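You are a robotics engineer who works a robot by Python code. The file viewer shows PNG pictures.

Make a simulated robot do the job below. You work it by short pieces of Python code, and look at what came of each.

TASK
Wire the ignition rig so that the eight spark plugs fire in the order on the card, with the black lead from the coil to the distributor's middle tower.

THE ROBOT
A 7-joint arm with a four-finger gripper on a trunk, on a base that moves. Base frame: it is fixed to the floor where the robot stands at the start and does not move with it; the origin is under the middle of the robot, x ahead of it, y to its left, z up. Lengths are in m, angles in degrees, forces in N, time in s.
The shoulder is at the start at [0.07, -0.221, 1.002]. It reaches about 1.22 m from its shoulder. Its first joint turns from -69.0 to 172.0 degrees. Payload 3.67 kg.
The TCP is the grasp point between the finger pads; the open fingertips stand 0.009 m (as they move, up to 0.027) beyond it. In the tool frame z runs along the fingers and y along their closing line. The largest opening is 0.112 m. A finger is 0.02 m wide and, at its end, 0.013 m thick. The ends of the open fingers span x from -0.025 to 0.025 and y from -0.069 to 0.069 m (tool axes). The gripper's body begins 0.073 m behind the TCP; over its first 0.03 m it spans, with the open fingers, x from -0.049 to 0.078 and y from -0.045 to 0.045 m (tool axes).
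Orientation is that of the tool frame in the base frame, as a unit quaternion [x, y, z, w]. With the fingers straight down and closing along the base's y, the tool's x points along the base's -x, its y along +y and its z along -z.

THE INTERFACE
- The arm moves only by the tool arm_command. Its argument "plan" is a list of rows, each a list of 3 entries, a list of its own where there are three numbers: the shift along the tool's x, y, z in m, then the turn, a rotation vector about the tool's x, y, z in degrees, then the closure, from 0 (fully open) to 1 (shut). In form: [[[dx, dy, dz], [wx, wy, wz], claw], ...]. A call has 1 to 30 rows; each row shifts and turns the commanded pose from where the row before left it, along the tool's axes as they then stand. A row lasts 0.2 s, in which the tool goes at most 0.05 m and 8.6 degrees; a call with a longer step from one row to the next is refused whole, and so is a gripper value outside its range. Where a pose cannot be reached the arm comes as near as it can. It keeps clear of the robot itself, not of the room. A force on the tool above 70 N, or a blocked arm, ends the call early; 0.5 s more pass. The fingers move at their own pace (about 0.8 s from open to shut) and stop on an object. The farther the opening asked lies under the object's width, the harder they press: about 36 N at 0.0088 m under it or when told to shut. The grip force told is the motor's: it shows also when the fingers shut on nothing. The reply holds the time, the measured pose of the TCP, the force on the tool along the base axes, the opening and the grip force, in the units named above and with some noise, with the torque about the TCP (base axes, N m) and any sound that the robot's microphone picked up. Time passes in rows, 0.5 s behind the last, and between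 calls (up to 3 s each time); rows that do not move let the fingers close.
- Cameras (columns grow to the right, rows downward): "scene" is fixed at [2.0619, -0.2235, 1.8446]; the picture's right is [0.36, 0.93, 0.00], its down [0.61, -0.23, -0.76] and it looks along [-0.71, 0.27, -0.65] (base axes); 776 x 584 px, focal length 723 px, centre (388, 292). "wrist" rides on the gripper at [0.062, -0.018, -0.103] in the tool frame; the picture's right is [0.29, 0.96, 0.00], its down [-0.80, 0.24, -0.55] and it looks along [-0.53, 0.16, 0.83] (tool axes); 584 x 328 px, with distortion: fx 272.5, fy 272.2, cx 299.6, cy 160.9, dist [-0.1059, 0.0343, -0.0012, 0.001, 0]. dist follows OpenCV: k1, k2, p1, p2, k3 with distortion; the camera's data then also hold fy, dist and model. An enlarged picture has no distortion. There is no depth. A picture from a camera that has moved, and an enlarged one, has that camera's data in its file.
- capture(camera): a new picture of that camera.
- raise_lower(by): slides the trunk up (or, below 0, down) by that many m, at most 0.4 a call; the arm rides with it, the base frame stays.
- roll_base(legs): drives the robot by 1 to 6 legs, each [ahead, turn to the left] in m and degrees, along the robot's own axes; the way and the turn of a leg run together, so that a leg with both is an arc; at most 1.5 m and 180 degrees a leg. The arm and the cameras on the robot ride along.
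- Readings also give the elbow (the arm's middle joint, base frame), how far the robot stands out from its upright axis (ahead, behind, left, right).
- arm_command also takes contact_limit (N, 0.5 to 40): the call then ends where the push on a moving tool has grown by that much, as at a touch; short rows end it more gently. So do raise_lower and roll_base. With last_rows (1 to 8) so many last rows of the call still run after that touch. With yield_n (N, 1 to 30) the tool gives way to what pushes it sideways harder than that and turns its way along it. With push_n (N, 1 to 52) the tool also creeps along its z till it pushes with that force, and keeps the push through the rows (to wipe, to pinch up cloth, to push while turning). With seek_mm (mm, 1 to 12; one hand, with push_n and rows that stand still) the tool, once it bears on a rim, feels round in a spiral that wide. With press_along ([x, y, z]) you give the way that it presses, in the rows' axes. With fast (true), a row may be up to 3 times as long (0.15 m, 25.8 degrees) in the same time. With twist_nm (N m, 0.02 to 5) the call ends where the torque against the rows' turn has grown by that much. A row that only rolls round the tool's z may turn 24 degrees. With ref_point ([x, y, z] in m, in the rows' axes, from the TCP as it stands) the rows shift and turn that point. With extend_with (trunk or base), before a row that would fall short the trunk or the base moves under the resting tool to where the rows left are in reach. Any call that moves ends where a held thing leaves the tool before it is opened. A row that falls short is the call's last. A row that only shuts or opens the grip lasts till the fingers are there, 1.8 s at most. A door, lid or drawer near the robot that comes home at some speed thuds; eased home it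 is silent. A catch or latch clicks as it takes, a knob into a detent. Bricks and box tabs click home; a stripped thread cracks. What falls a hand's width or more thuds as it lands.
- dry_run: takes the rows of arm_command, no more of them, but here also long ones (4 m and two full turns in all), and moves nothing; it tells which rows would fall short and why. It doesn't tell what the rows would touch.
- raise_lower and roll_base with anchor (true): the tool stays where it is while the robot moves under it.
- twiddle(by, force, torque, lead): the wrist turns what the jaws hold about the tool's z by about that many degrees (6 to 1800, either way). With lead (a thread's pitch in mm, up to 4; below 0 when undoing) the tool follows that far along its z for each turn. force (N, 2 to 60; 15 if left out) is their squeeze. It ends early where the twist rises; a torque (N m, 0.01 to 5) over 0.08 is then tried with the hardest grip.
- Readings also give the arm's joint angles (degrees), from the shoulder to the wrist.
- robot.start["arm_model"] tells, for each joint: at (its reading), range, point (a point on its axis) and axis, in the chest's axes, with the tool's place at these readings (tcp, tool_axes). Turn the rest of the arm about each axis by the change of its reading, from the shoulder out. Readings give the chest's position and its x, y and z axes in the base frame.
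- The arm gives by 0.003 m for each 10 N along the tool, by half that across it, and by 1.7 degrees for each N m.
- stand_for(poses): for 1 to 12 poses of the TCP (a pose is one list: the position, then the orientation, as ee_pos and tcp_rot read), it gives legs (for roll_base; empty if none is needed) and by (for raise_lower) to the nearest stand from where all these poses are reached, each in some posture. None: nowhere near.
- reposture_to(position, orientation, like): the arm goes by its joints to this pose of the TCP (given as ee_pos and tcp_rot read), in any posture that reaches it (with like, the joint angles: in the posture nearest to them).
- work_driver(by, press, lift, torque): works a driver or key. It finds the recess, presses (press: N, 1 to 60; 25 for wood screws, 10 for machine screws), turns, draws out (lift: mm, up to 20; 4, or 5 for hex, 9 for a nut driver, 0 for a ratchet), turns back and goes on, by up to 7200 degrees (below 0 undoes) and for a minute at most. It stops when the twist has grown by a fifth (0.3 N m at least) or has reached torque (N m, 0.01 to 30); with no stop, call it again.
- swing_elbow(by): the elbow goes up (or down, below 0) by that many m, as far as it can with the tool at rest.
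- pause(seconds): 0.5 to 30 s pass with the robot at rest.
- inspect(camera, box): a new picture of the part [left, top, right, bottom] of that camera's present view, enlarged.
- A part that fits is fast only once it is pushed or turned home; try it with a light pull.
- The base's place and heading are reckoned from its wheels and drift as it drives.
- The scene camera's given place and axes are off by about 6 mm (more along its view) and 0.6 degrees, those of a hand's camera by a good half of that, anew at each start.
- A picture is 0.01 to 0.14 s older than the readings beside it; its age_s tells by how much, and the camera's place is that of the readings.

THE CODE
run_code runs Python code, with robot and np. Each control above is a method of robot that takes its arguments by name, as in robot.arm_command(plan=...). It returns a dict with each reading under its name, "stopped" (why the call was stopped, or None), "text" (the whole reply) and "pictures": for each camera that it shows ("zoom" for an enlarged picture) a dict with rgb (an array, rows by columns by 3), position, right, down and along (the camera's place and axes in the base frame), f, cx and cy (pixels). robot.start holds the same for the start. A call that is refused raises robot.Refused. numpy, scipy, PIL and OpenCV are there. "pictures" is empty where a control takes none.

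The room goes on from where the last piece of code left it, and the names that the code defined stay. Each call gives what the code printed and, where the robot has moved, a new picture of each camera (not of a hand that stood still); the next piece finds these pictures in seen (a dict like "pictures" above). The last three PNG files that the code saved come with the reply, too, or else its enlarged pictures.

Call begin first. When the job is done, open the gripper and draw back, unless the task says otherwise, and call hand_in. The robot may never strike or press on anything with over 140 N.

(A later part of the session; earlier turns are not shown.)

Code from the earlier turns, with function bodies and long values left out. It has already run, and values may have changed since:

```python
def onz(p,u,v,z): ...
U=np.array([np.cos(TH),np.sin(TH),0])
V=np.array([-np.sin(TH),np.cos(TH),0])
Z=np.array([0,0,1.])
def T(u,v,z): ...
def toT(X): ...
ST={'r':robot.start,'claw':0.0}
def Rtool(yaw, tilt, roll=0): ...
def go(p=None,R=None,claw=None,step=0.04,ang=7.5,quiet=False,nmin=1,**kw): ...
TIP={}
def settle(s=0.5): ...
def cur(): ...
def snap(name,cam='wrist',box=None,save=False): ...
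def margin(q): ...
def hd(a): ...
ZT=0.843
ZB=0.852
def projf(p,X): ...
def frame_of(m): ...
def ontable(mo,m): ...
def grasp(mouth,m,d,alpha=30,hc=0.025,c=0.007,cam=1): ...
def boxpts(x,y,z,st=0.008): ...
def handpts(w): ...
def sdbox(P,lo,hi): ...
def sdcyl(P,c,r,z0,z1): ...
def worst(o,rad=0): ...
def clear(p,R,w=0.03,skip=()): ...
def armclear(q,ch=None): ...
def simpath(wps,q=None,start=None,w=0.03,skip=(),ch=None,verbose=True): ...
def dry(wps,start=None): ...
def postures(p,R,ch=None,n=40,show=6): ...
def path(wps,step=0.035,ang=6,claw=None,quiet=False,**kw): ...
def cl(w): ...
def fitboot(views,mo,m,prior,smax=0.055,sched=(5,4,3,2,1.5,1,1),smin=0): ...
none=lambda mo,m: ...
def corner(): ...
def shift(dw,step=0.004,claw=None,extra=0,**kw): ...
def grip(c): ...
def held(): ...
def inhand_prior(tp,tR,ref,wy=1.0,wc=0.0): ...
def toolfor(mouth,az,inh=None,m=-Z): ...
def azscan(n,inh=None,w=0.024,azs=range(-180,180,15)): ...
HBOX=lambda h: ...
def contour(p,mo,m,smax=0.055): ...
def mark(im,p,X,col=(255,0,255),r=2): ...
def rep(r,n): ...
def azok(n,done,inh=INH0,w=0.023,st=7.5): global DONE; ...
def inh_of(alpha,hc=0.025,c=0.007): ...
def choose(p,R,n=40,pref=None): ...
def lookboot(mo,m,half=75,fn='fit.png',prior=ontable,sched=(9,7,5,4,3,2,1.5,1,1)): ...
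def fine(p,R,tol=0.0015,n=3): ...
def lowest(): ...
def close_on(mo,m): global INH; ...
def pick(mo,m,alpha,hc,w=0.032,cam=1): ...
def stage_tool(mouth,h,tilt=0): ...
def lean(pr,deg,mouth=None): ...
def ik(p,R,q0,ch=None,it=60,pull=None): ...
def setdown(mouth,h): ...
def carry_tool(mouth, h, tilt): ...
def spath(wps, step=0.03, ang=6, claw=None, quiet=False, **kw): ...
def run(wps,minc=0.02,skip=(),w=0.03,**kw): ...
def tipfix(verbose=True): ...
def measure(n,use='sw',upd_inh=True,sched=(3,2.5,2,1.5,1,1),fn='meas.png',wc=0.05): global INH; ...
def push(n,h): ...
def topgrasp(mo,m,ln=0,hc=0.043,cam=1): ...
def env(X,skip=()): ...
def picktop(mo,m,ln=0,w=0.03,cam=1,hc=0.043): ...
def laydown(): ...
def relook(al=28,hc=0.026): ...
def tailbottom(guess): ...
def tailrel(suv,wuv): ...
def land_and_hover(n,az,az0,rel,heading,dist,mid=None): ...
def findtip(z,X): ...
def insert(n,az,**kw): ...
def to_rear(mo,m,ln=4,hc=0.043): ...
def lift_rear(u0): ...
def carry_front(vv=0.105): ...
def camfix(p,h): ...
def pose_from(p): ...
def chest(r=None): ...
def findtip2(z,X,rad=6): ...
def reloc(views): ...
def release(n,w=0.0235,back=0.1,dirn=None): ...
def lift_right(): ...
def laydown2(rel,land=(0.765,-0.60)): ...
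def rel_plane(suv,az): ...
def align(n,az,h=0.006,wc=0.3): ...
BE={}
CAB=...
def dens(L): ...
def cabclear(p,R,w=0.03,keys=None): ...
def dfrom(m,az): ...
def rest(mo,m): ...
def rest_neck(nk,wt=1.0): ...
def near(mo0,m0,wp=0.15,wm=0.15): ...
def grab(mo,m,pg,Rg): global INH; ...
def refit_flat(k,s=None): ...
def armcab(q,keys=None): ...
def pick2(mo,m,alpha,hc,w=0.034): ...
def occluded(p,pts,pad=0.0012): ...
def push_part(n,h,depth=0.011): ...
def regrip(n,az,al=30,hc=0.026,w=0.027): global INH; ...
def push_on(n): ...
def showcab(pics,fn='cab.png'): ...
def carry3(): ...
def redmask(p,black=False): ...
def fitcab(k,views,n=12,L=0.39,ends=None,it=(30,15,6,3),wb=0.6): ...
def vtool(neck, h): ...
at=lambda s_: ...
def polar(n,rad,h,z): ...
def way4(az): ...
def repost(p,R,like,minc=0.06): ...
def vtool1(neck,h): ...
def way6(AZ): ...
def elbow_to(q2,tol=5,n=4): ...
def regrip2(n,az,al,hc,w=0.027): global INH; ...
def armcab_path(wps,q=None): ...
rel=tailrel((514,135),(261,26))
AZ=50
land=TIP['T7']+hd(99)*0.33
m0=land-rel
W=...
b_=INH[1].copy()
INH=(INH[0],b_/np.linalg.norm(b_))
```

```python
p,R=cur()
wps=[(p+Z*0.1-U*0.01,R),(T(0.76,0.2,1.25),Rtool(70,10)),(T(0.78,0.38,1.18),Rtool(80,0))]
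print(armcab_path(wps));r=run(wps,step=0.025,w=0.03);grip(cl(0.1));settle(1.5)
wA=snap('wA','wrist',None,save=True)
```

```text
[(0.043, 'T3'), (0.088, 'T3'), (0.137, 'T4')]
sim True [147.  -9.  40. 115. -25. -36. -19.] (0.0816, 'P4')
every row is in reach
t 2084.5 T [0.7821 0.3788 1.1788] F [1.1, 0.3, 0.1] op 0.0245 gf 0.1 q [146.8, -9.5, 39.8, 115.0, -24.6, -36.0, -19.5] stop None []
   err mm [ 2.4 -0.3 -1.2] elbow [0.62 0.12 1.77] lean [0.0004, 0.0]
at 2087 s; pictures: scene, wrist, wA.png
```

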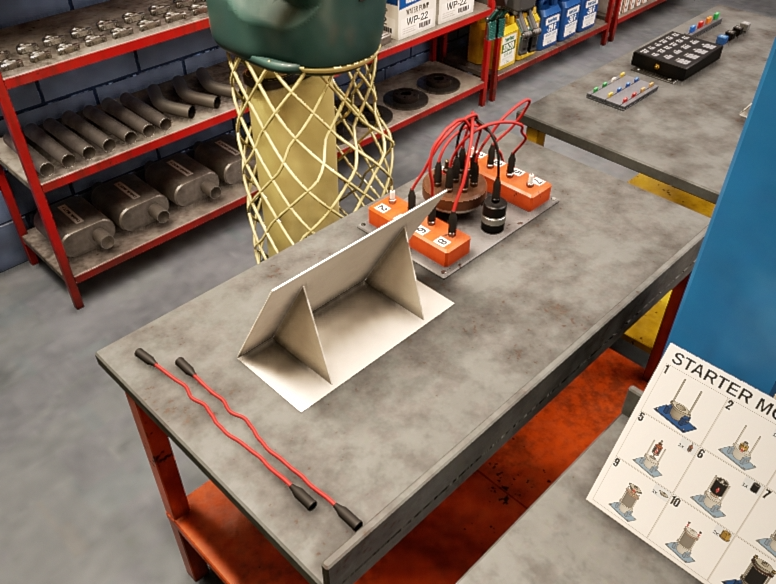

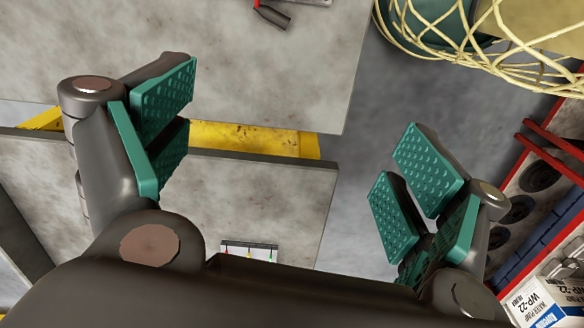

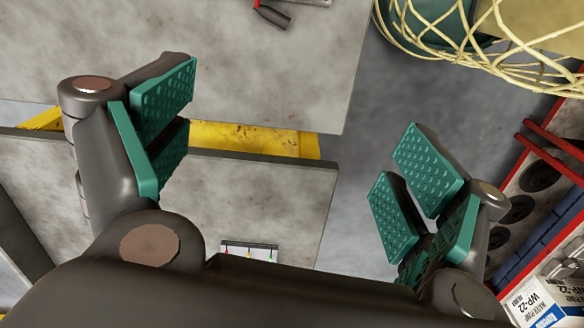

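```python
r=run([(T(0.78,0.28,1.22),Rtool(80,-10))],step=0.025,w=0.1);settle(1.5)
wA=snap('wA','wrist',[150,0,450,200],save=True)
r=run([(T(0.74,0.33,1.12),Rtool(0,5))],step=0.025,w=0.1);settle(1.5)
wB=snap('wB','wrist',None,save=True);sv=snap('sv','scene',[390,70,590,220])
```

```text
sim True [152.  -5.  36. 119. -27. -46. -23.] (0.2009, 'P3')
every row is in reach
t 2089.3 T [0.7781 0.2806 1.2209] F [0.2, -0.1, -0.8] op 0.0999 gf 0.0 q [152.0, -4.8, 35.9, 119.3, -26.9, -45.8, -22.7] stop None []
   err mm [-2.  -0.2  0.9] elbow [0.58 0.07 1.8 ] lean [0.0003, -0.0001]
sim True [155. -23.  31. 126.   5. -17.  35.] (0.1445, 'P3')
every row is in reach
t 2096.4 T [0.7401 0.3287 1.1206] F [-0.2, 0.2, 0.2] op 0.0999 gf 0.0 q [145.0, -9.2, 38.6, 125.8, -47.3, -24.8, 82.1] stop None []
   err mm [ 0.7 -1.2  0.6] elbow [0.63 0.12 1.76] lean [0.0003, -0.0001]
at 2098 s; pictures: scene, wrist, wA.png, wB.png
```

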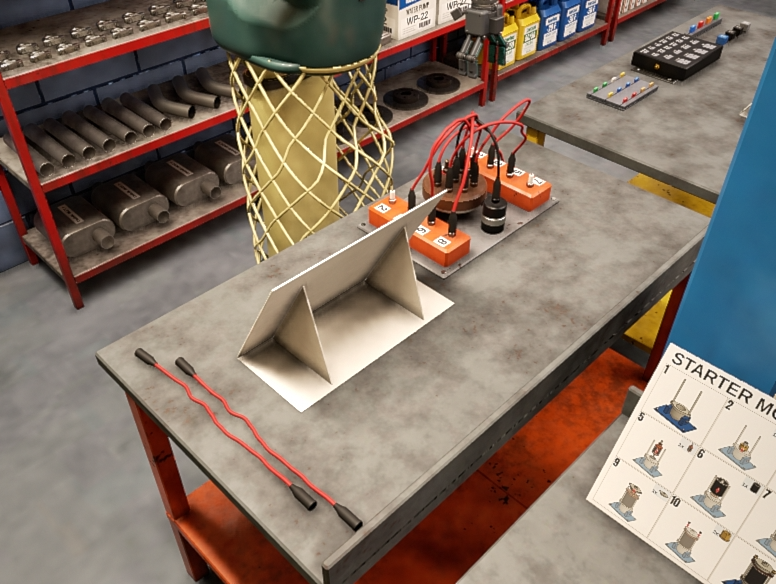

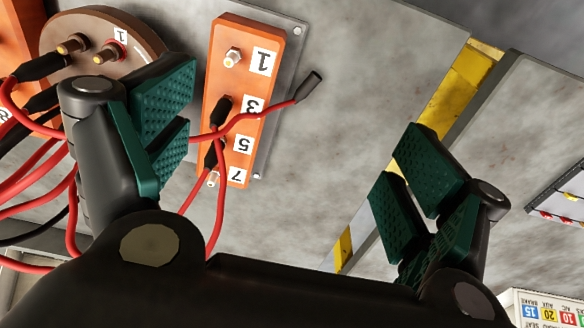

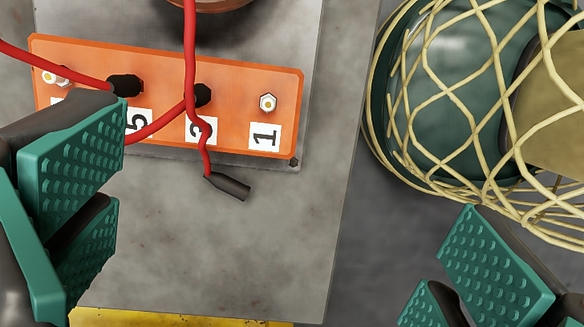

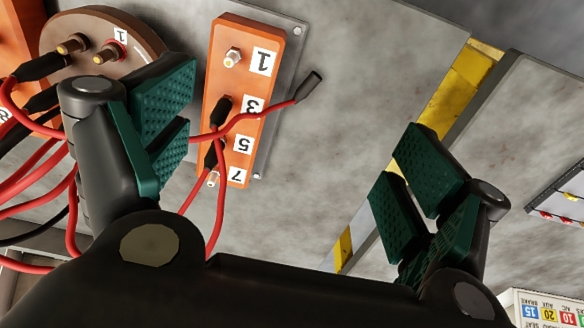

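```python
wz=snap('wz','wrist',[230,50,350,150])
mo=onz(wB,316,75,ZB);nk=onz(wB,296,102,ZB);m=(mo-nk)/np.linalg.norm(mo-nk)
mo,m,q,ims=fitboot([wA,wz],mo,m,ontable,sched=(6,4,3,2,1.5,1,1));print(toT(mo),np.degrees(np.arctan2(m@V,m@U)),q,toT(mo-m*0.052));BE['T7']=(mo,m)
nk=mo-m*0.052
CAB['T7']=[(0.832,0.072,0.996),(0.832,0.10,1.04),(0.83,0.16,1.055),(0.835,0.23,1.025),(0.84,0.29,0.965),(0.842,0.33,0.90),tuple(toT(nk))]
fitcab('T7',[sv,wA,wB,wz]);showcab([wA,wB,wz,sv])
```

```text
[0.7964 0.3667 0.8519] 158.15271679491002 (0.31, 0.01, 165) [0.8446 0.3474 0.8517]
T7 [(0.832, 0.072, 0.996), (0.833, 0.088, 1.023), (0.833, 0.112, 1.044), (0.832, 0.143, 1.051), (0.834, 0.178, 1.047), (0.837, 0.211, 1.036), (0.838, 0.244, 1.021), (0.837, 0.27, 0.999), (0.835, 0.28, 0.967), (0.839, 0.295, 0.937), (0.842, 0.312, 0.909), (0.842, 0.329, 0.88), (0.845, 0.347, 0.852)] len 0.403
at 2098 s; pictures: cab.png
```

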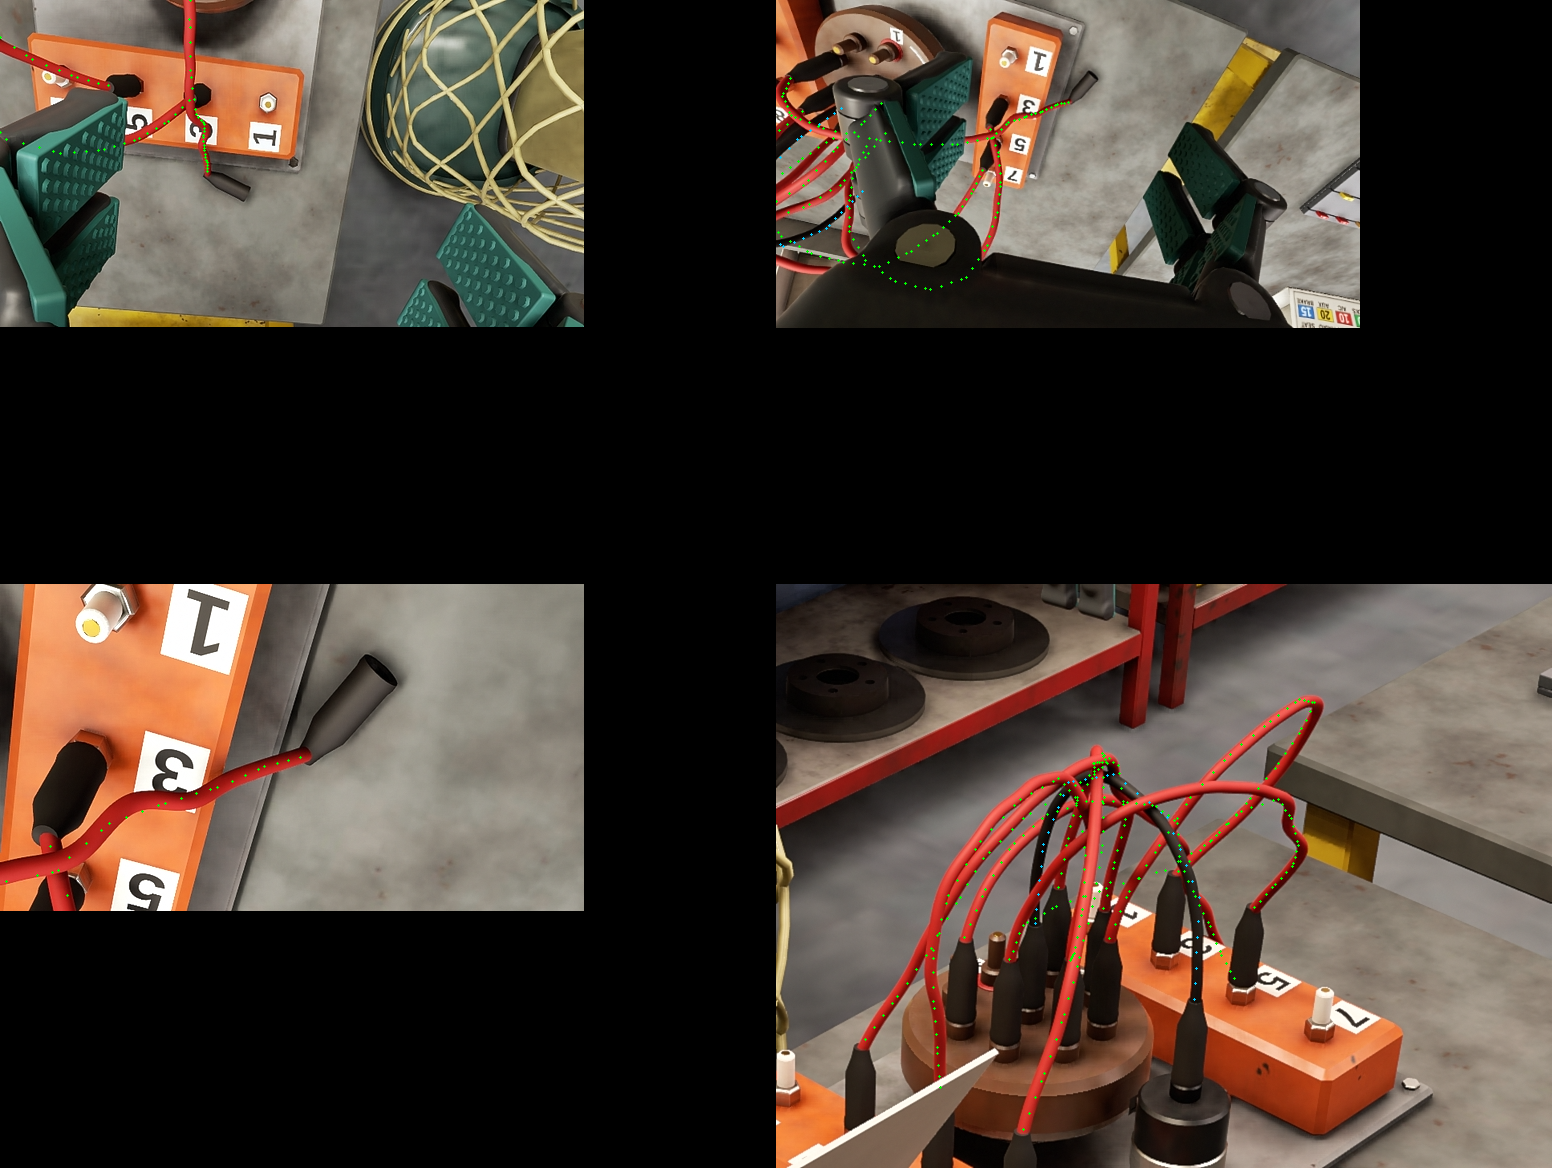

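```python
m[2]=0;m/=np.linalg.norm(m);mo[2]=ZB
for hc in (0.031,0.025,0.02):
  for cam in (1,-1):
    for w_ in (0.03,0.025):
        pg,Rg=topgrasp(mo,m,0,hc,cam);print(hc,cam,w_,clear(pg,Rg,w_,('table',)),cabclear(pg,Rg,w_,['T7','T4']))
for uv in ((325,172),(232,327)): print([toT(onz(wz,*uv,z)).round(4) for z in (0.843,0.85)])
```

```text
0.031 1 0.03 ((-0.004, 'plate'), (0.036, 'bankL')) {'T7': 0.021, 'T4': 0.05}
0.031 1 0.025 ((-0.004, 'plate'), (0.036, 'bankL')) {'T7': 0.02, 'T4': 0.05}
0.031 -1 0.03 ((-0.004, 'plate'), (0.036, 'bankL')) {'T7': 0.021, 'T4': 0.039}
0.031 -1 0.025 ((-0.004, 'plate'), (0.036, 'bankL')) {'T7': 0.02, 'T4': 0.039}
0.025 1 0.03 ((-0.004, 'plate'), (0.036, 'bankL')) {'T7': 0.027, 'T4': 0.055}
0.025 1 0.025 ((-0.004, 'plate'), (0.036, 'bankL')) {'T7': 0.026, 'T4': 0.055}
0.025 -1 0.03 ((-0.004, 'plate'), (0.036, 'bankL')) {'T7': 0.027, 'T4': 0.041}
0.025 -1 0.025 ((-0.004, 'plate'), (0.036, 'bankL')) {'T7': 0.026, 'T4': 0.041}
0.02 1 0.03 ((-0.004, 'plate'), (0.0361, 'bankL')) {'T7': 0.031, 'T4': 0.059}
0.02 1 0.025 ((-0.004, 'plate'), (0.0361, 'bankL')) {'T7': 0.031, 'T4': 0.059}
0.02 -1 0.03 ((-0.004, 'plate'), (0.0361, 'bankL')) {'T7': 0.031, 'T4': 0.043}
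0.02 -1 0.025 ((-0.004, 'plate'), (0.0361, 'bankL')) {'T7': 0.031, 'T4': 0.043}
[array([0.8464, 0.3565, 0.843 ]), array([0.8432, 0.3557, 0.85  ])]
[array([0.9483, 0.3352, 0.843 ]), array([0.9432, 0.3348, 0.85  ])]
at 2098 s; pictures: none, as the robot has not moved
```

```python
INH=inh_of(55,0.035)
for hh in (85,100,115):
    nk2=TIP['T7']+hd(96)*0.322;nk2[2]=ZB;m2=hd(hh);mo2=nk2+m2*0.052
    pg,Rg=grasp(mo2,m2,-Z,55,0.035);print(hh,toT(mo2),clear(pg,Rg,0.034),cabclear(pg,Rg,0.034,['T4']))
    L=postures(pg,Rg,n=40,show=0)
    W=[(pg+Z*0.05,Rg),carry_tool(T(0.82,0.42,0.97),hh,30),carry_tool(T(0.88,0.38,0.98),90,60),toolfor(T(0.95,0.32,0.97),-100),toolfor(TIP['P7']+Z*0.02,-105),toolfor(TIP['P7']-Z*0.02,-105)]
    for q in L[:14]:
        ok,q1,out=simpath(W,q=q,start=(pg,Rg),verbose=False,w=0.02,skip=('P7',))
        if ok: print('  ',q.round(),q1.round(),min(min(o) for o in out[1:-1]),min(armcab(q).values()))
for az in (-90,-105,-120): print(az,[min(cabclear(*toolfor(TIP['P7']+Z*h,az),0.02,['T4','T6']).values()) for h in (-0.023,0.02)])
```

```text
85 [0.8033 0.4436 0.852 ] ((0.002, 'table'), (0.0165, 'bankL')) {'T4': 0.029}
   [ 96.  11.  46. 110.  42.  17.  51.] [ 99. -19.  26.  63. -54. -95. 165.] (0.036, 'P5') 0.033
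   [ 88.  17.  55. 110.  53.  25.  32.] [ 98. -17.  31.  63. 122.  97. -13.] (0.036, 'P5') 0.031
   [ 71.  25.  74. 110.  58.  41.  12.] [ 88.  -6.  53.  63.  99. 111.  -8.] (0.036, 'P5') 0.017
   [ 50.  26.  99. 110.  55.  58.  -3.] [ 88.  -6.  54.  63.  98. 112.  -8.] (0.036, 'P5') 0.02
   [100.   6.  40. 110.  25.  13.  73.] [ 99. -19.  26.  63. -54. -95. 165.] (0.036, 'P5') 0.033
   [104.   1.  35. 110.   1.  12. 102.] [ 99. -19.  26.  63. -54. -95. 165.] (0.036, 'P5') 0.033
   [108.  -5.  29. 110. -30.  14. 138.] [ 99. -19.  26.  63. -54. -95. 165.] (0.036, 'P5') 0.033
   [109.  -7.  28. 110. 145. -15. -35.] [ 99. -19.  26.  63. 126.  95. -15.] (0.036, 'P5') 0.033
   [113. -16.  21. 110. 128. -23. -11.] [ 99. -19.  26.  63. 126.  95. -15.] (0.036, 'P5') 0.033
100 [0.7897 0.443  0.852 ] ((0.002, 'table'), (0.0161, 'bankL')) {'T4': 0.011}
   [ 77.  23.  70. 107.  77.  36. -13.] [ 91.  -8.  48.  63. 105. 108.  -8.] (0.036, 'P5') 0.009
   [ 95.  12.  47. 107.  85.  13.  -5.] [ 99. -18.  29.  63. 124.  96. -14.] (0.036, 'P5') 0.021
   [103.   3.  36. 107.  56.   0.  32.] [ 99. -19.  26.  63. -54. -95. 165.] (0.036, 'P5') 0.021
   [103.   2.  36. 107.  36.   0.  53.] [ 99. -19.  26.  63. -54. -95. 165.] (0.036, 'P5') 0.021
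   [103.   2.  36. 107.   4.   0.  85.] [ 99. -19.  26.  63. -54. -95. 165.] (0.036, 'P5') 0.021
   [103.   2.  35. 107. -48.   0. 137.] [ 99. -19.  26.  63. -54. -95. 165.] (0.036, 'P5') 0.021
   [109.  -8.  26. 107.  95. -12.   2.] [ 99. -19.  26.  63. -54. -95. 165.] (0.036, 'P5') 0.021
   [104.   2.  35. 107. -74.   1. 163.] [ 99. -19.  26.  63. -54. -95. 165.] (0.036, 'P5') 0.021
   [ 13.  -0. 147. 107.  39.  99. -52.] [ 88.  -6.  54.  63.  98. 112.  -8.] (0.0342, 'P2') 0.015
115 [0.7768 0.439  0.852 ] ((0.002, 'table'), (0.0166, 'bankL')) {'T4': 0.004}
   [ 74.  23.  74. 104.  92.  43. -39.] [ 91.  -8.  48.  63. 104. 108.  -8.] (0.036, 'P5') -0.005
   [ 47.  22. 107. 104.  74.  70. -43.] [ 88.  -6.  54.  63.  98. 112.  -8.] (0.036, 'P5') -0.016
   [ 89.  15.  55. 104. 109.  26. -45.] [ 99. -19.  26.  63. 126.  95. -15.] (0.036, 'P5') 0.005
   [ 92.  14.  52. 104. -67. -23. 133.] [ 99. -19.  26.  63. -54. -95. 165.] (0.036, 'P5') 0.005
   [ 99.   7.  42. 104. -40. -14. 112.] [ 99. -19.  26.  63. -54. -95. 165.] (0.036, 'P5') 0.005
   [103.   2.  36. 104. -10. -12.  86.] [ 99. -19.  26.  63. -54. -95. 165.] (0.036, 'P5') 0.005
   [105.  -1.  33. 104.  14. -12.  65.] [ 99. -19.  26.  63. -54. -95. 165.] (0.036, 'P5') 0.005
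   [107.  -5.  29. 104.  37. -14.  45.] [ 99. -19.  26.  63. -54. -95. 165.] (0.036, 'P5') 0.005
   [100.   5.  40. 104. 150.  13. -76.] [ 99. -19.  26.  63. 126.  95. -15.] (0.036, 'P5') 0.005
   [113. -18.  18. 104.  73. -27.  19.] [ 99. -19.  26.  63. -54. -95. 165.] (0.036, 'P5') 0.005
-90 [0.031, 0.014]
-105 [0.037, 0.015]
-120 [0.039, 0.018]
at 2098 s; pictures: none, as the robot has not moved
```

```python
pg,Rg=topgrasp(mo,m,0,0.021,-1)
wps=[(T(0.78,0.38,1.15),Rtool(80,0)),(pg+Z*0.25,Rg),(pg+Z*0.05,Rg)]
print(armcab_path(wps+[(pg,Rg)]))
r=run(wps,step=0.02,ang=6,w=0.1,claw=cl(0.03),minc=0.0) if False else None
grip(cl(0.03));r=run(wps,step=0.02,ang=6,w=0.03,minc=0.015)
mo,m=lookboot(mo,m,half=90)
w=snap('w','wrist',[220,0,440,160],save=True)
```

```text
[(0.121, 'T4'), (0.101, 'T4'), (0.035, 'T7'), (0.03, 'T7')]
sim True [103.   4.  50. 109. -89. -49. -57.] (0.0167, 'bankL')
every row is in reach
t 2109.5 T [0.7938 0.3689 0.9158] F [0.0, 0.7, 0.6] op 0.0301 gf 0.1 q [103.9, 3.1, 48.6, 109.1, -88.8, -47.6, -56.0] stop None []
   err mm [ 0.8  1.1 -2.2] elbow [0.83 0.01 1.46] lean [0.0003, -0.0001]
boot [0.7977 0.3669 0.852 ] heading 157.9 mz -0.00 (0.09, -0.04, 82) moved mm [1.3232 0.188  0.0371]
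at 2110 s; pictures: scene, wrist, fit.png, w.png
```

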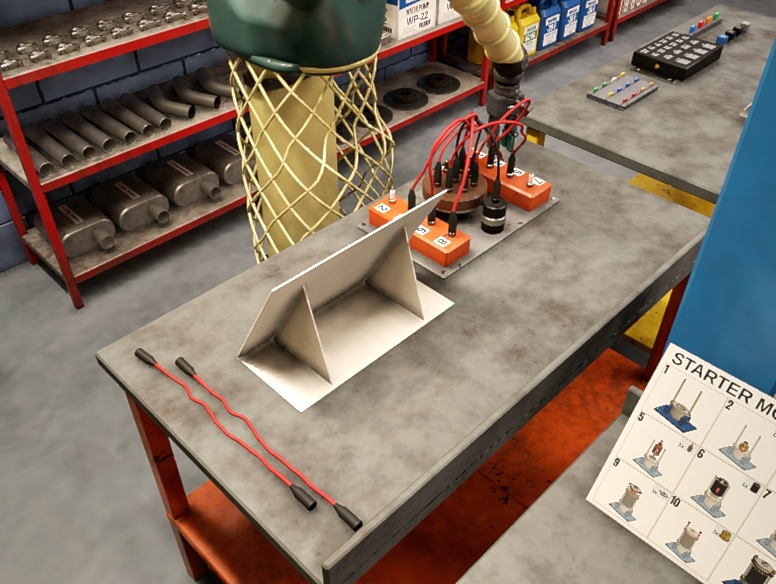

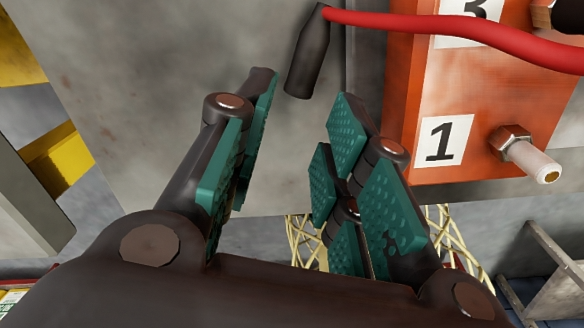

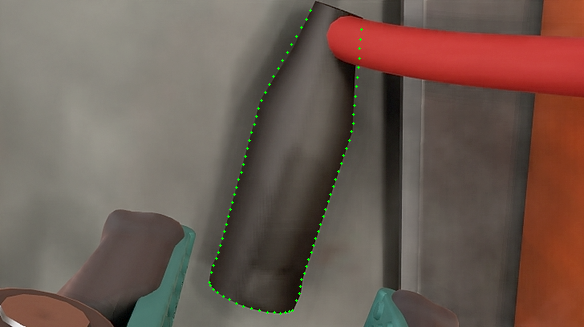

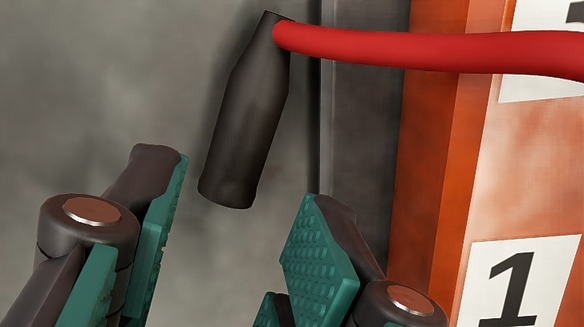

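```python
print([toT(onz(w,320,y,0.849)).round(4) for y in (80,180)],[toT(onz(w,310,y,0.843)).round(4) for y in (80,180)])
m[2]=0;m/=np.linalg.norm(m);mo[2]=ZB
nrm=np.cross(m,Z);nrm*=np.sign(nrm@V)
pg,Rg=topgrasp(mo+nrm*0.001,m,0,0.021,-1)
go(pg+Z*0.022,Rg,claw=cl(0.025),step=0.008,quiet=True);settle(0.8);print('pre err',fine(pg+Z*0.022,Rg,0.0012))
r=shift(-Z*0.012,step=0.002,contact_limit=3)
if 'stopped' not in r['text']: r=shift(-Z*0.012,step=0.001,contact_limit=3)
r=settle(0.5);print('touch z %.4f'%lowest(),r['mean force'],'off',toT(cur()[0]-pg)*1000)
w=snap('w','wrist',[220,0,440,160],save=True)
if lowest()<ZT+0.0085: ok=close_on(mo,m);print(ok)
```

```text
[array([0.8298, 0.3349, 0.849 ]), array([0.7992, 0.3347, 0.849 ])] [array([0.8292, 0.3371, 0.843 ]), array([0.7975, 0.3373, 0.843 ])]
pre err [ 1.0721 -0.2935 -0.366 ]
touch z 0.8475 [-0.46, 0.33, 0.55] off [ 0.3703 -1.7688  0.5312]
grip 0.0184 35.6 [-0.07, -0.05, 0.11]
INH (array([0.0031, 0.    , 0.0163]), array([-1.    ,  0.    ,  0.0034]))
True
at 2122 s; pictures: scene, wrist, w.png
```

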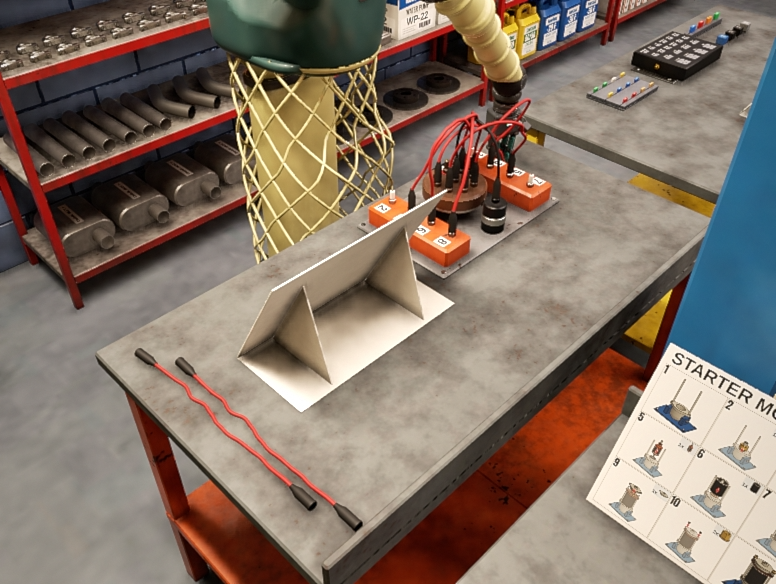

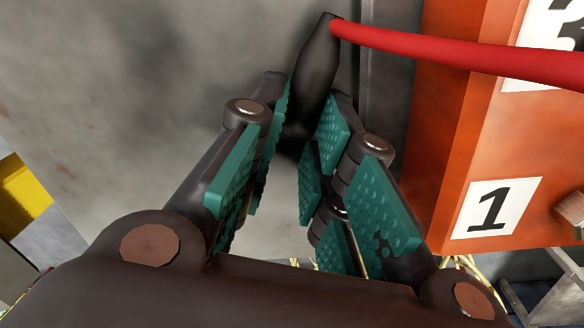

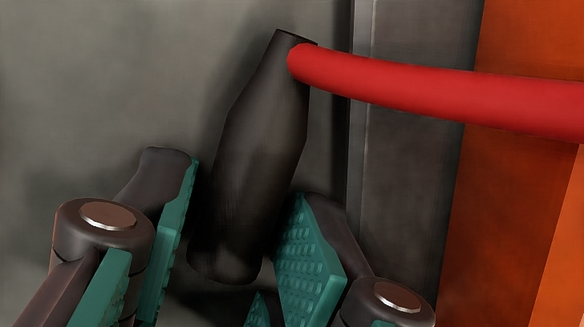

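```python
p,R=cur()
wps=[(p+Z*0.012+V*0.004,R),vtool(T(0.825,0.385,0.868),130),vtool(T(0.806,0.396,0.868),100),vtool(T(0.806,0.396,0.864),82)]
print(armcab_path(wps))
r=run(wps,minc=-0.005,w=0.02,step=0.008,ang=4,contact_limit=4)
if r:
    r=shift(-Z*0.016,step=0.0015,contact_limit=3);settle();mo,m=held();print(toT(mo))
    shift(Z*0.001);grip(cl(0.03));settle(1);shift(Z*0.07,step=0.008);settle(1)
    mo[2]=ZB;m[2]=0;mo,m=lookboot(mo,m/np.linalg.norm(m),half=90);sv=snap('sv','scene',[420,70,580,190],save=True)
```

```text
[(0.029, 'T7'), (0.04, 'T7'), (0.075, 'T7'), (0.072, 'T7')]
sim True [ 99.  -5.  50.  97. -84. -48.  16.] (0.0082, 'plate')
every row is in reach
t 2128.4 T [0.8148 0.4497 0.8799] F [-0.2, 0.1, 0.2] op 0.0184 gf 35.8 q [99.4, -5.1, 49.4, 97.1, -83.6, -48.1, 15.7] stop None []
   err mm [ 1.4 -0.4 -0.4] elbow [0.83 0.09 1.42] lean [0.0003, -0.0001]
[0.8139 0.4469 0.8511]
boot [0.8121 0.4379 0.8521] heading 90.5 mz -0.00 (0.12, -0.11, 73) moved mm [-1.7958 -9.0185  0.0721]
at 2138 s; pictures: scene, wrist, fit.png, sv.png
```

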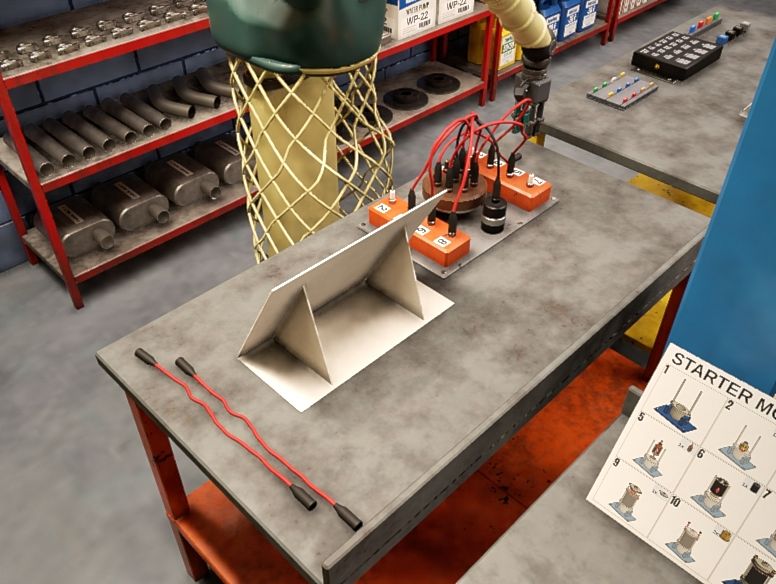

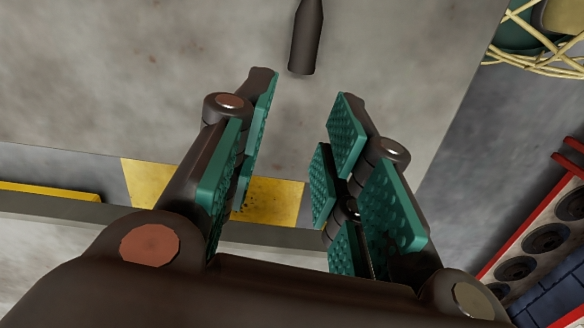

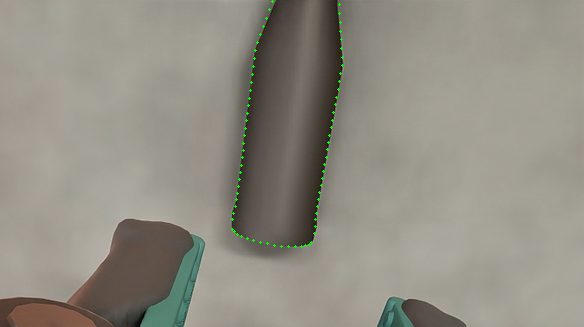

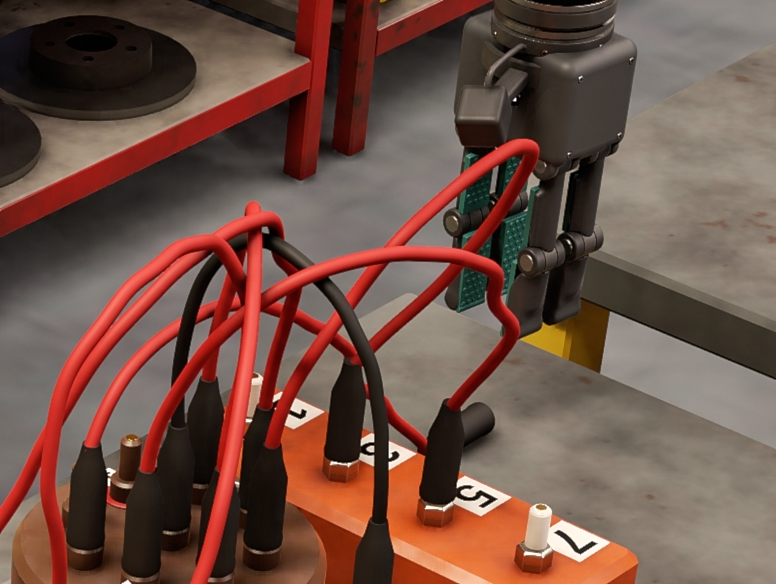

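```python
m[2]=0;m/=np.linalg.norm(m);mo[2]=ZB;BE['T7']=(mo,m)
CAB['T7']=[(0.832,0.072,0.996),(0.832,0.10,1.035),(0.828,0.16,1.04),(0.822,0.23,1.005),(0.817,0.30,0.945),tuple(toT(mo-m*0.052))]
pg,Rg=grasp(mo,m,-Z,58,0.035);print(cabclear(pg,Rg,0.034),clear(pg,Rg,0.034))
p,R=cur()
r=run([(p+Z*0.2+V*0.02,R),(T(0.85,0.50,1.28),Rtool(82,35))],step=0.025,w=0.03)
ph=T(0.83,0.50,1.26)
L=postures(ph,Rg,n=50,show=8)
```

```text
{'T4': 0.014, 'T5': 0.182, 'C': 0.143, 'T3': 0.112, 'T6': 0.071, 'T2': 0.098, 'T7': 0.002} ((0.002, 'table'), (0.0197, 'bankL'))
sim True [116.  16.  74. 109. -74. -40.   9.] (0.1077, 'table')
every row is in reach
t 2142.2 T [0.8519 0.4985 1.2812] F [0.7, 0.3, -0.5] op 0.0301 gf 0.1 q [116.0, 15.8, 74.2, 108.6, -73.5, -40.4, 9.1] stop None []
   err mm [ 2.4 -0.6  1.2] elbow [ 0.78 -0.09  1.57] lean [0.0003, -0.0002]
    [102.  16.  88. 108.  99.  56.   3.] m36 elbow [ 0.82 -0.1   1.46] (0.2925, 'card')
    [121.  12.  67. 108. 120.  36.  -7.] m35 elbow [ 0.77 -0.07  1.61] (0.4357, 'card')
    [138.   2.  49. 108. -16. -23. 139.] m25 elbow [0.68 0.02 1.73] (0.4403, 'P3')
    [132.   6.  55. 108. -36. -26. 155.] m17 elbow [ 0.72 -0.01  1.69] (0.4403, 'P3')
    [149. -10.  37. 108.  34. -25.  97.] m13 elbow [0.6  0.12 1.78] (0.4402, 'P3')
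    [ 146.   -6.   40.  108. -157.   23.  -74.] m7 elbow [0.63 0.09 1.77] (0.4403, 'P3')
    [137.   2.  50. 108. 161.  23. -39.] m3 elbow [0.69 0.02 1.72] (0.4402, 'P3')
    [123.  12.  66. 108. -58. -35. 172.] m0 elbow [ 0.76 -0.06  1.62] (0.4403, 'P3')
at 2142 s; pictures: scene, wrist
```

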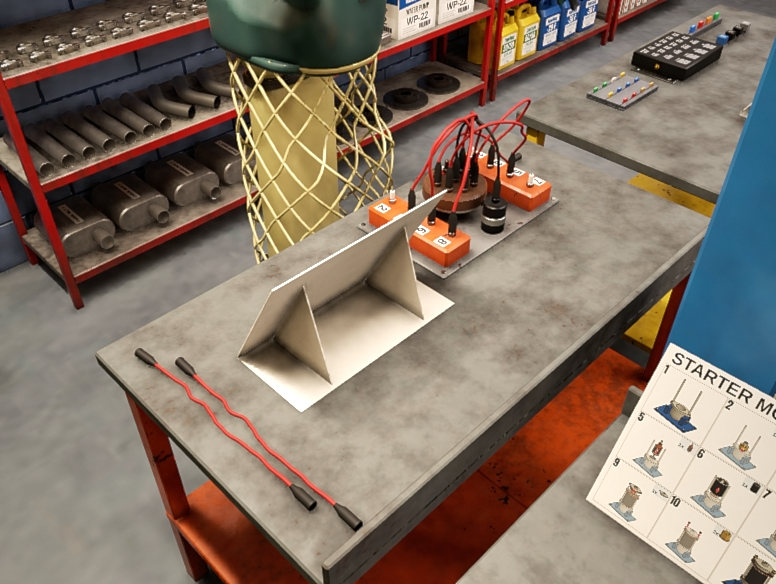

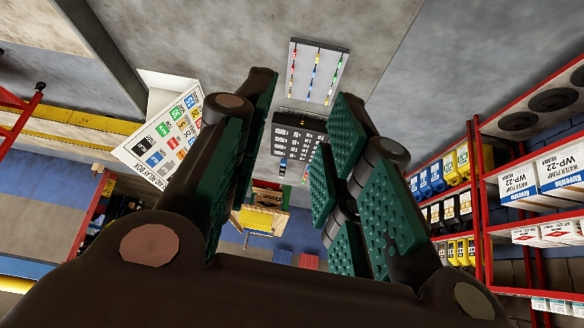

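```python
r=repost(ph,Rg,[116,14,72,108,113,41,-4])
wps=[(pg+Z*0.13+m*0.03,Rg),(pg+Z*0.06+m*0.015,Rg)]
if r:
    print(armcab_path(wps+[(pg,Rg)]));ok,q,out=simpath(wps+[(pg,Rg)],w=0.034)
    r=run(wps,step=0.015,w=0.036,claw=cl(0.036),contact_limit=4)
    mo2,m2=lookboot(mo,m);s2=snap('s2','scene',[400,30,620,195],save=True)
```

```text
target True [116.  14.  72. 108. 113.  41.  -3.]
(0.225, [0.85, 0.5, 1.28]) [[0.85, 0.5, 1.28], [0.79, 0.55, 1.33], [0.81, 0.58, 1.39], [0.87, 0.58, 1.38], [0.89, 0.55, 1.32], [0.83, 0.5, 1.26]]
t 2148.3 T [0.8304 0.5018 1.2594] F [0.6, -0.4, -0.4] op 0.0301 gf 0.1 q [115.6, 14.2, 73.3, 108.2, 112.4, 41.7, -2.2] stop None []
elbow [ 0.79 -0.08  1.57] [0.131  0.2984 1.358 ]
[(0.076, 'T4'), (0.04, 'T4'), (0.002, 'T7')]
 -> [0.8121 0.4429 1.0061] ok [105.  12.  54. 113.  84.  23.  13.] [(0.132, 'table'), (0.1203, 'P3'), (0.1821, 'P3')]
 -> [0.8122 0.4279 0.9361] ok [100.  12.  51. 111.  74.  21.  18.] [(0.062, 'table'), (0.0698, 'P3'), (0.1117, 'P3')]
 -> [0.8123 0.4129 0.8761] ok [ 94.  13.  49. 108.  67.  20.  19.] [(0.002, 'table'), (0.0197, 'bankL'), (0.0518, 'P3')]
sim True [100.  12.  51. 111.  74.  21.  18.] (0.062, 'table')
every row is in reach
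t 2162.3 T [0.8148 0.4273 0.9369] F [1.0, -0.4, -0.8] op 0.036 gf 0.1 q [99.2, 12.5, 51.2, 110.4, 75.4, 21.2, 16.0] stop None []
   err mm [2.6 0.5 0.8] elbow [ 0.83 -0.07  1.42] lean [0.0004, 0.0]
boot [0.8132 0.4357 0.852 ] heading 90.5 mz -0.00 (0.09, -0.04, 86) moved mm [ 1.0744 -2.1604  0.0414]
at 2163 s; pictures: scene, wrist, fit.png, s2.png
```

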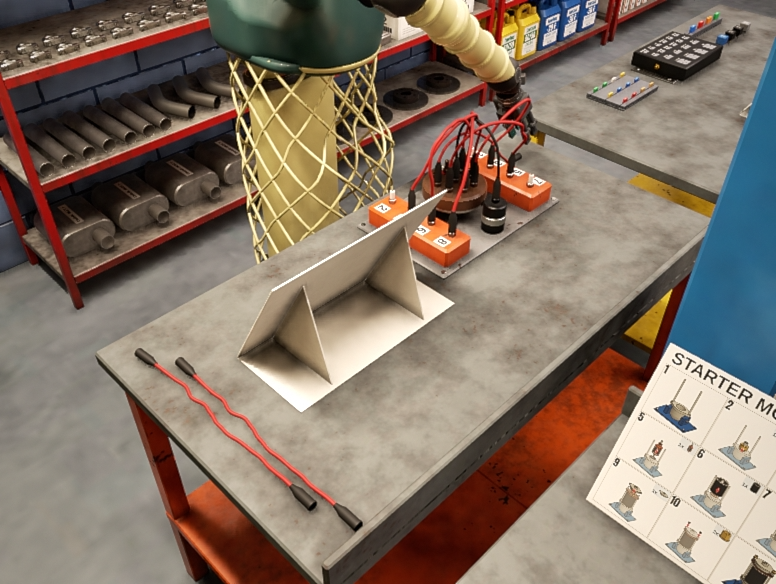

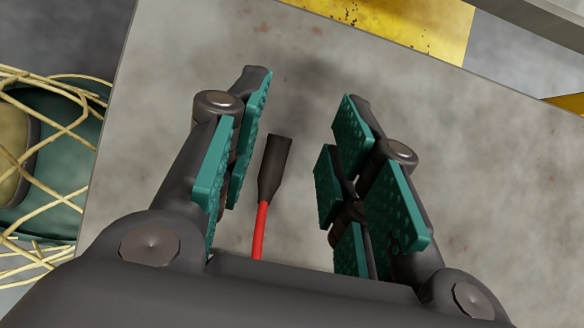

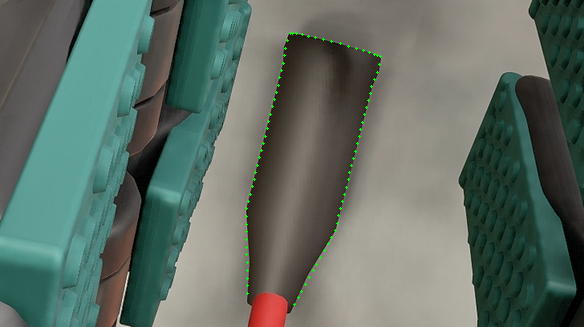

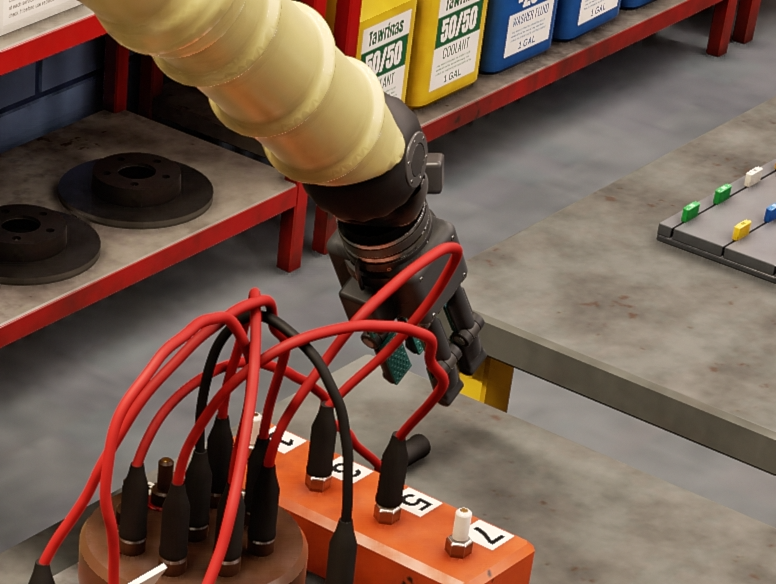

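```python
m2[2]=0;m2/=np.linalg.norm(m2);mo2[2]=ZB;mo,m=mo2,m2
pg,Rg=grasp(mo,m,-Z,58,0.036)
r=spath([(pg+Z*0.025,Rg)],step=0.008,claw=cl(0.033),contact_limit=3)
mo2,m2=lookboot(mo,m)
if r and np.linalg.norm(mo2-mo)<0.007 and m2@m>0.98:
    m2[2]=0;m2/=np.linalg.norm(m2);mo2[2]=ZB;mo,m=mo2,m2
    ok=pick2(mo,m,58,0.036);print(ok)
```

```text
t 2166.2 T [0.8125 0.4091 0.9018] F [-0.4, -0.4, 0.6] op 0.0331 gf 0.0 q [95.8, 14.3, 50.2, 110.0, 69.1, 20.7, 18.1] stop None []
   err mm [-0.6 -1.   0.8] elbow [ 0.83 -0.09  1.39] lean [0.0003, -0.0001]
boot [0.8131 0.4362 0.852 ] heading 90.2 mz 0.00 (0.06, 0.0, 72) moved mm [-0.1275  0.4838 -0.0008]
pre err [ 0.7063  0.0077 -1.257 ]
boot moved [-0.0087  0.3801  0.0199] deg 0.5 (0.07, -0.01, 66)
touch z 0.8458 [0.0, 0.17, 0.45] off [-0.0516 -0.4685  0.873 ]
grip 0.0184 35.6 [-0.31, -0.33, -0.33]
INH (array([0.0088, 0.    , 0.0345]), array([0.8461, 0.    , 0.533 ]))
True
at 2175 s; pictures: scene, wrist, fit.png
```

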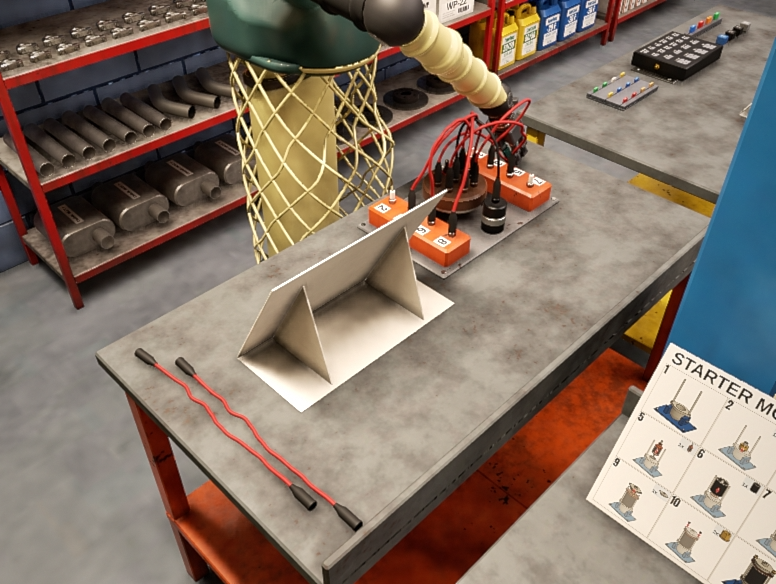

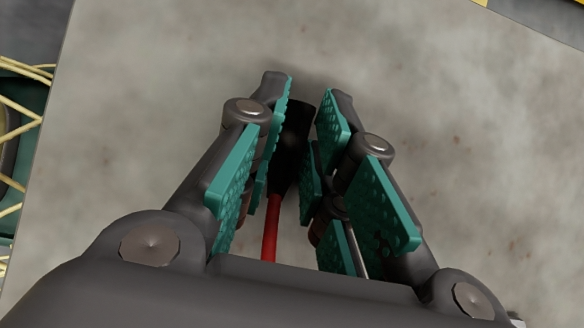

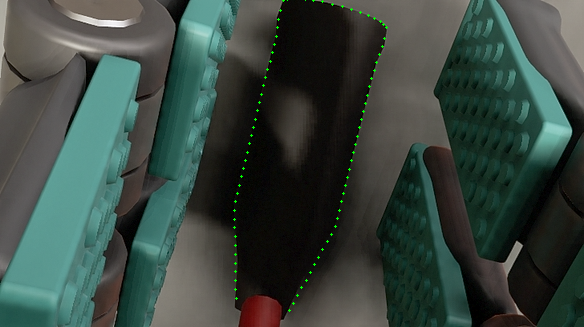

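```python
p,R=cur();AZ=-105
W=[(p+Z*0.04,R),carry_tool(T(0.815,0.43,0.96),90,30),carry_tool(T(0.865,0.395,0.99),88,60),toolfor(T(0.94,0.335,0.98),-95)]
W2=[toolfor(TIP['P7']+Z*0.028+V*0.03,AZ),toolfor(TIP['P7']+Z*0.018,AZ),toolfor(TIP['P7']-Z*0.022,AZ)]
del CAB['T7']
print(armcab_path(W+W2));ok,q,out=simpath(W+W2,w=0.02,skip=('P7',))
if ok and dry(W+W2):
    r=spath(W,step=0.01,ang=3,contact_limit=4)
settle(1);s2=snap('s2','scene',[400,50,660,245],save=True)
```

```text
[(0.024, 'T4'), (0.051, 'T4'), (0.077, 'T4'), (0.049, 'T4'), (0.035, 'T6'), (0.012, 'T6'), (0.033, 'T6')]
 -> [0.8131 0.4103 0.9165] ok [ 98.  14.  50. 111.  71.  20.  17.] [(0.0424, 'table'), (0.0446, 'P3'), (0.0879, 'P3')]
 -> [0.815  0.4199 0.9942] ok [112.  -1.  50. 106. 105.  45.   4.] [(0.0705, 'table'), (0.0775, 'P3'), (0.1398, 'P3')]
 -> [0.8653 0.4033 1.0247] ok [113. -12.  47.  90. 119.  74.  -5.] [(0.1065, 'bankL'), (0.1657, 'P3'), (0.2606, 'P3')]
 -> [0.9421 0.3594 1.0059] ok [104. -23.  34.  67. 121. 100. -15.] [(0.0761, 'bankL'), (0.144, 'table'), (0.236, 'table')]
 -> [0.9754 0.3126 0.9918] ok [100. -19.  31.  61. 124. 103. -15.] [(0.0499, 'P5'), (0.1223, 'bankL'), (0.2174, 'P5')]
 -> [0.9754 0.2826 0.9818] ok [101. -17.  31.  65. 123. 100. -14.] [(0.0357, 'P5'), (0.0994, 'bankL'), (0.197, 'P5')]
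 -> [0.9754 0.2826 0.9418] ok [ 97. -18.  29.  62. 122.  99. -14.] [(0.0024, 'bankL'), (0.0647, 'bankL'), (0.1683, 'P5')]
every row is in reach
t 2188.0 T [0.9414 0.3589 1.0082] F [-0.7, -0.6, -0.3] op 0.0184 gf 36.1 q [101.7, -20.0, 38.8, 67.5, 115.5, 103.9, -13.3] stop None []
   err mm [-0.5 -0.8  2.4] elbow [0.79 0.21 1.43] lean [0.0002, 0.0]
at 2189 s; pictures: scene, wrist, s2.png
```

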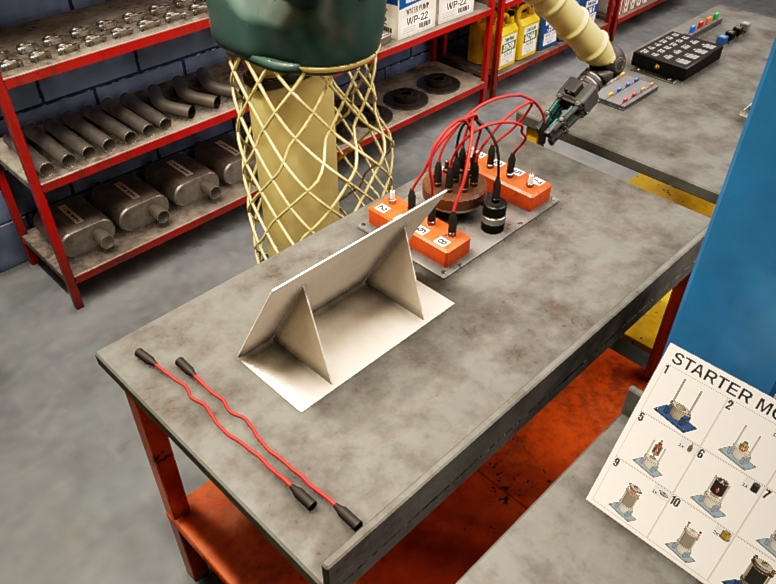

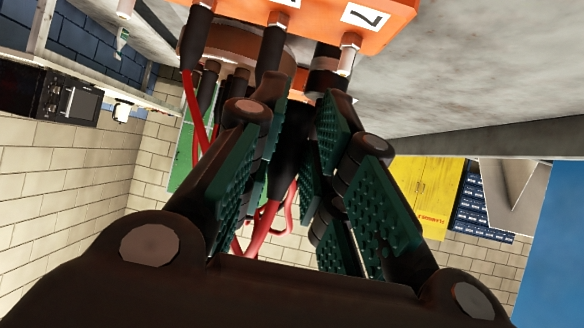

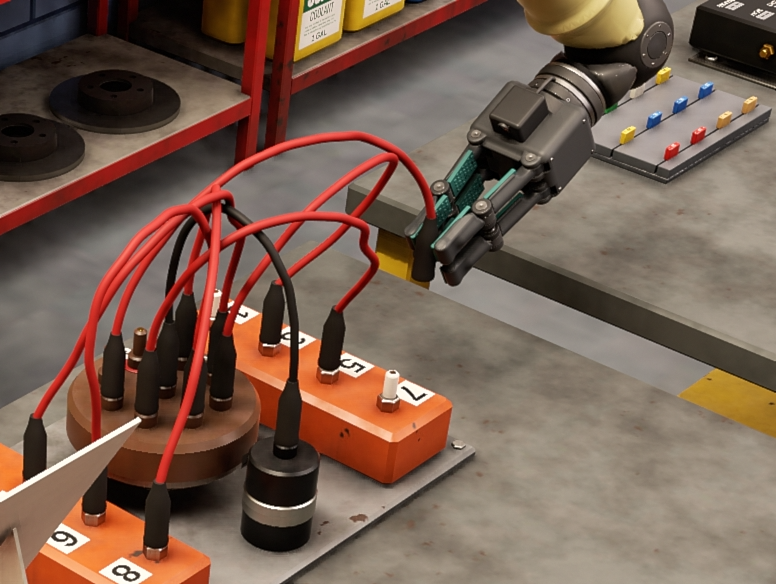

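```python
r=run(W2[:2],minc=0.005,w=0.02,step=0.008,ang=3,contact_limit=4)
settle(1);a,b=measure('P7');print(clear(*toolfor(TIP['P7']-Z*0.023,AZ),0.019,('P7',)),ST['r']['mean force']);s2=snap('s2','scene',[400,50,660,245],save=True)
```

```text
sim True [ 99. -14.  36.  65. 118. 103. -12.] (0.0205, 'P7')
every row is in reach
t 2194.0 T [0.9747 0.2844 0.9821] F [0.2, 0.1, -0.9] op 0.0177 gf 35.8 q [98.5, -13.8, 36.5, 64.5, 117.5, 104.2, -11.7] stop None []
   err mm [-1.4  1.4  0.4] elbow [0.81 0.16 1.41] lean [0.0003, 0.0002]
tipfix ['P7'] dx [-0.77 -0.47  2.52] res 0.08
inhand [ 6.6  1.3 37.9] alpha 58.3 by -0.003 (0.12, -0.02, 88)
mouth-tip (u,v,z) mm [-1.6 -3.  21.3] axis [-0.005  0.009 -1.   ]
((0.001, 'bankL'), (0.0661, 'bankL')) [0.0, 0.27, -0.25]
at 2196 s; pictures: scene, wrist, meas.png, s2.png
```

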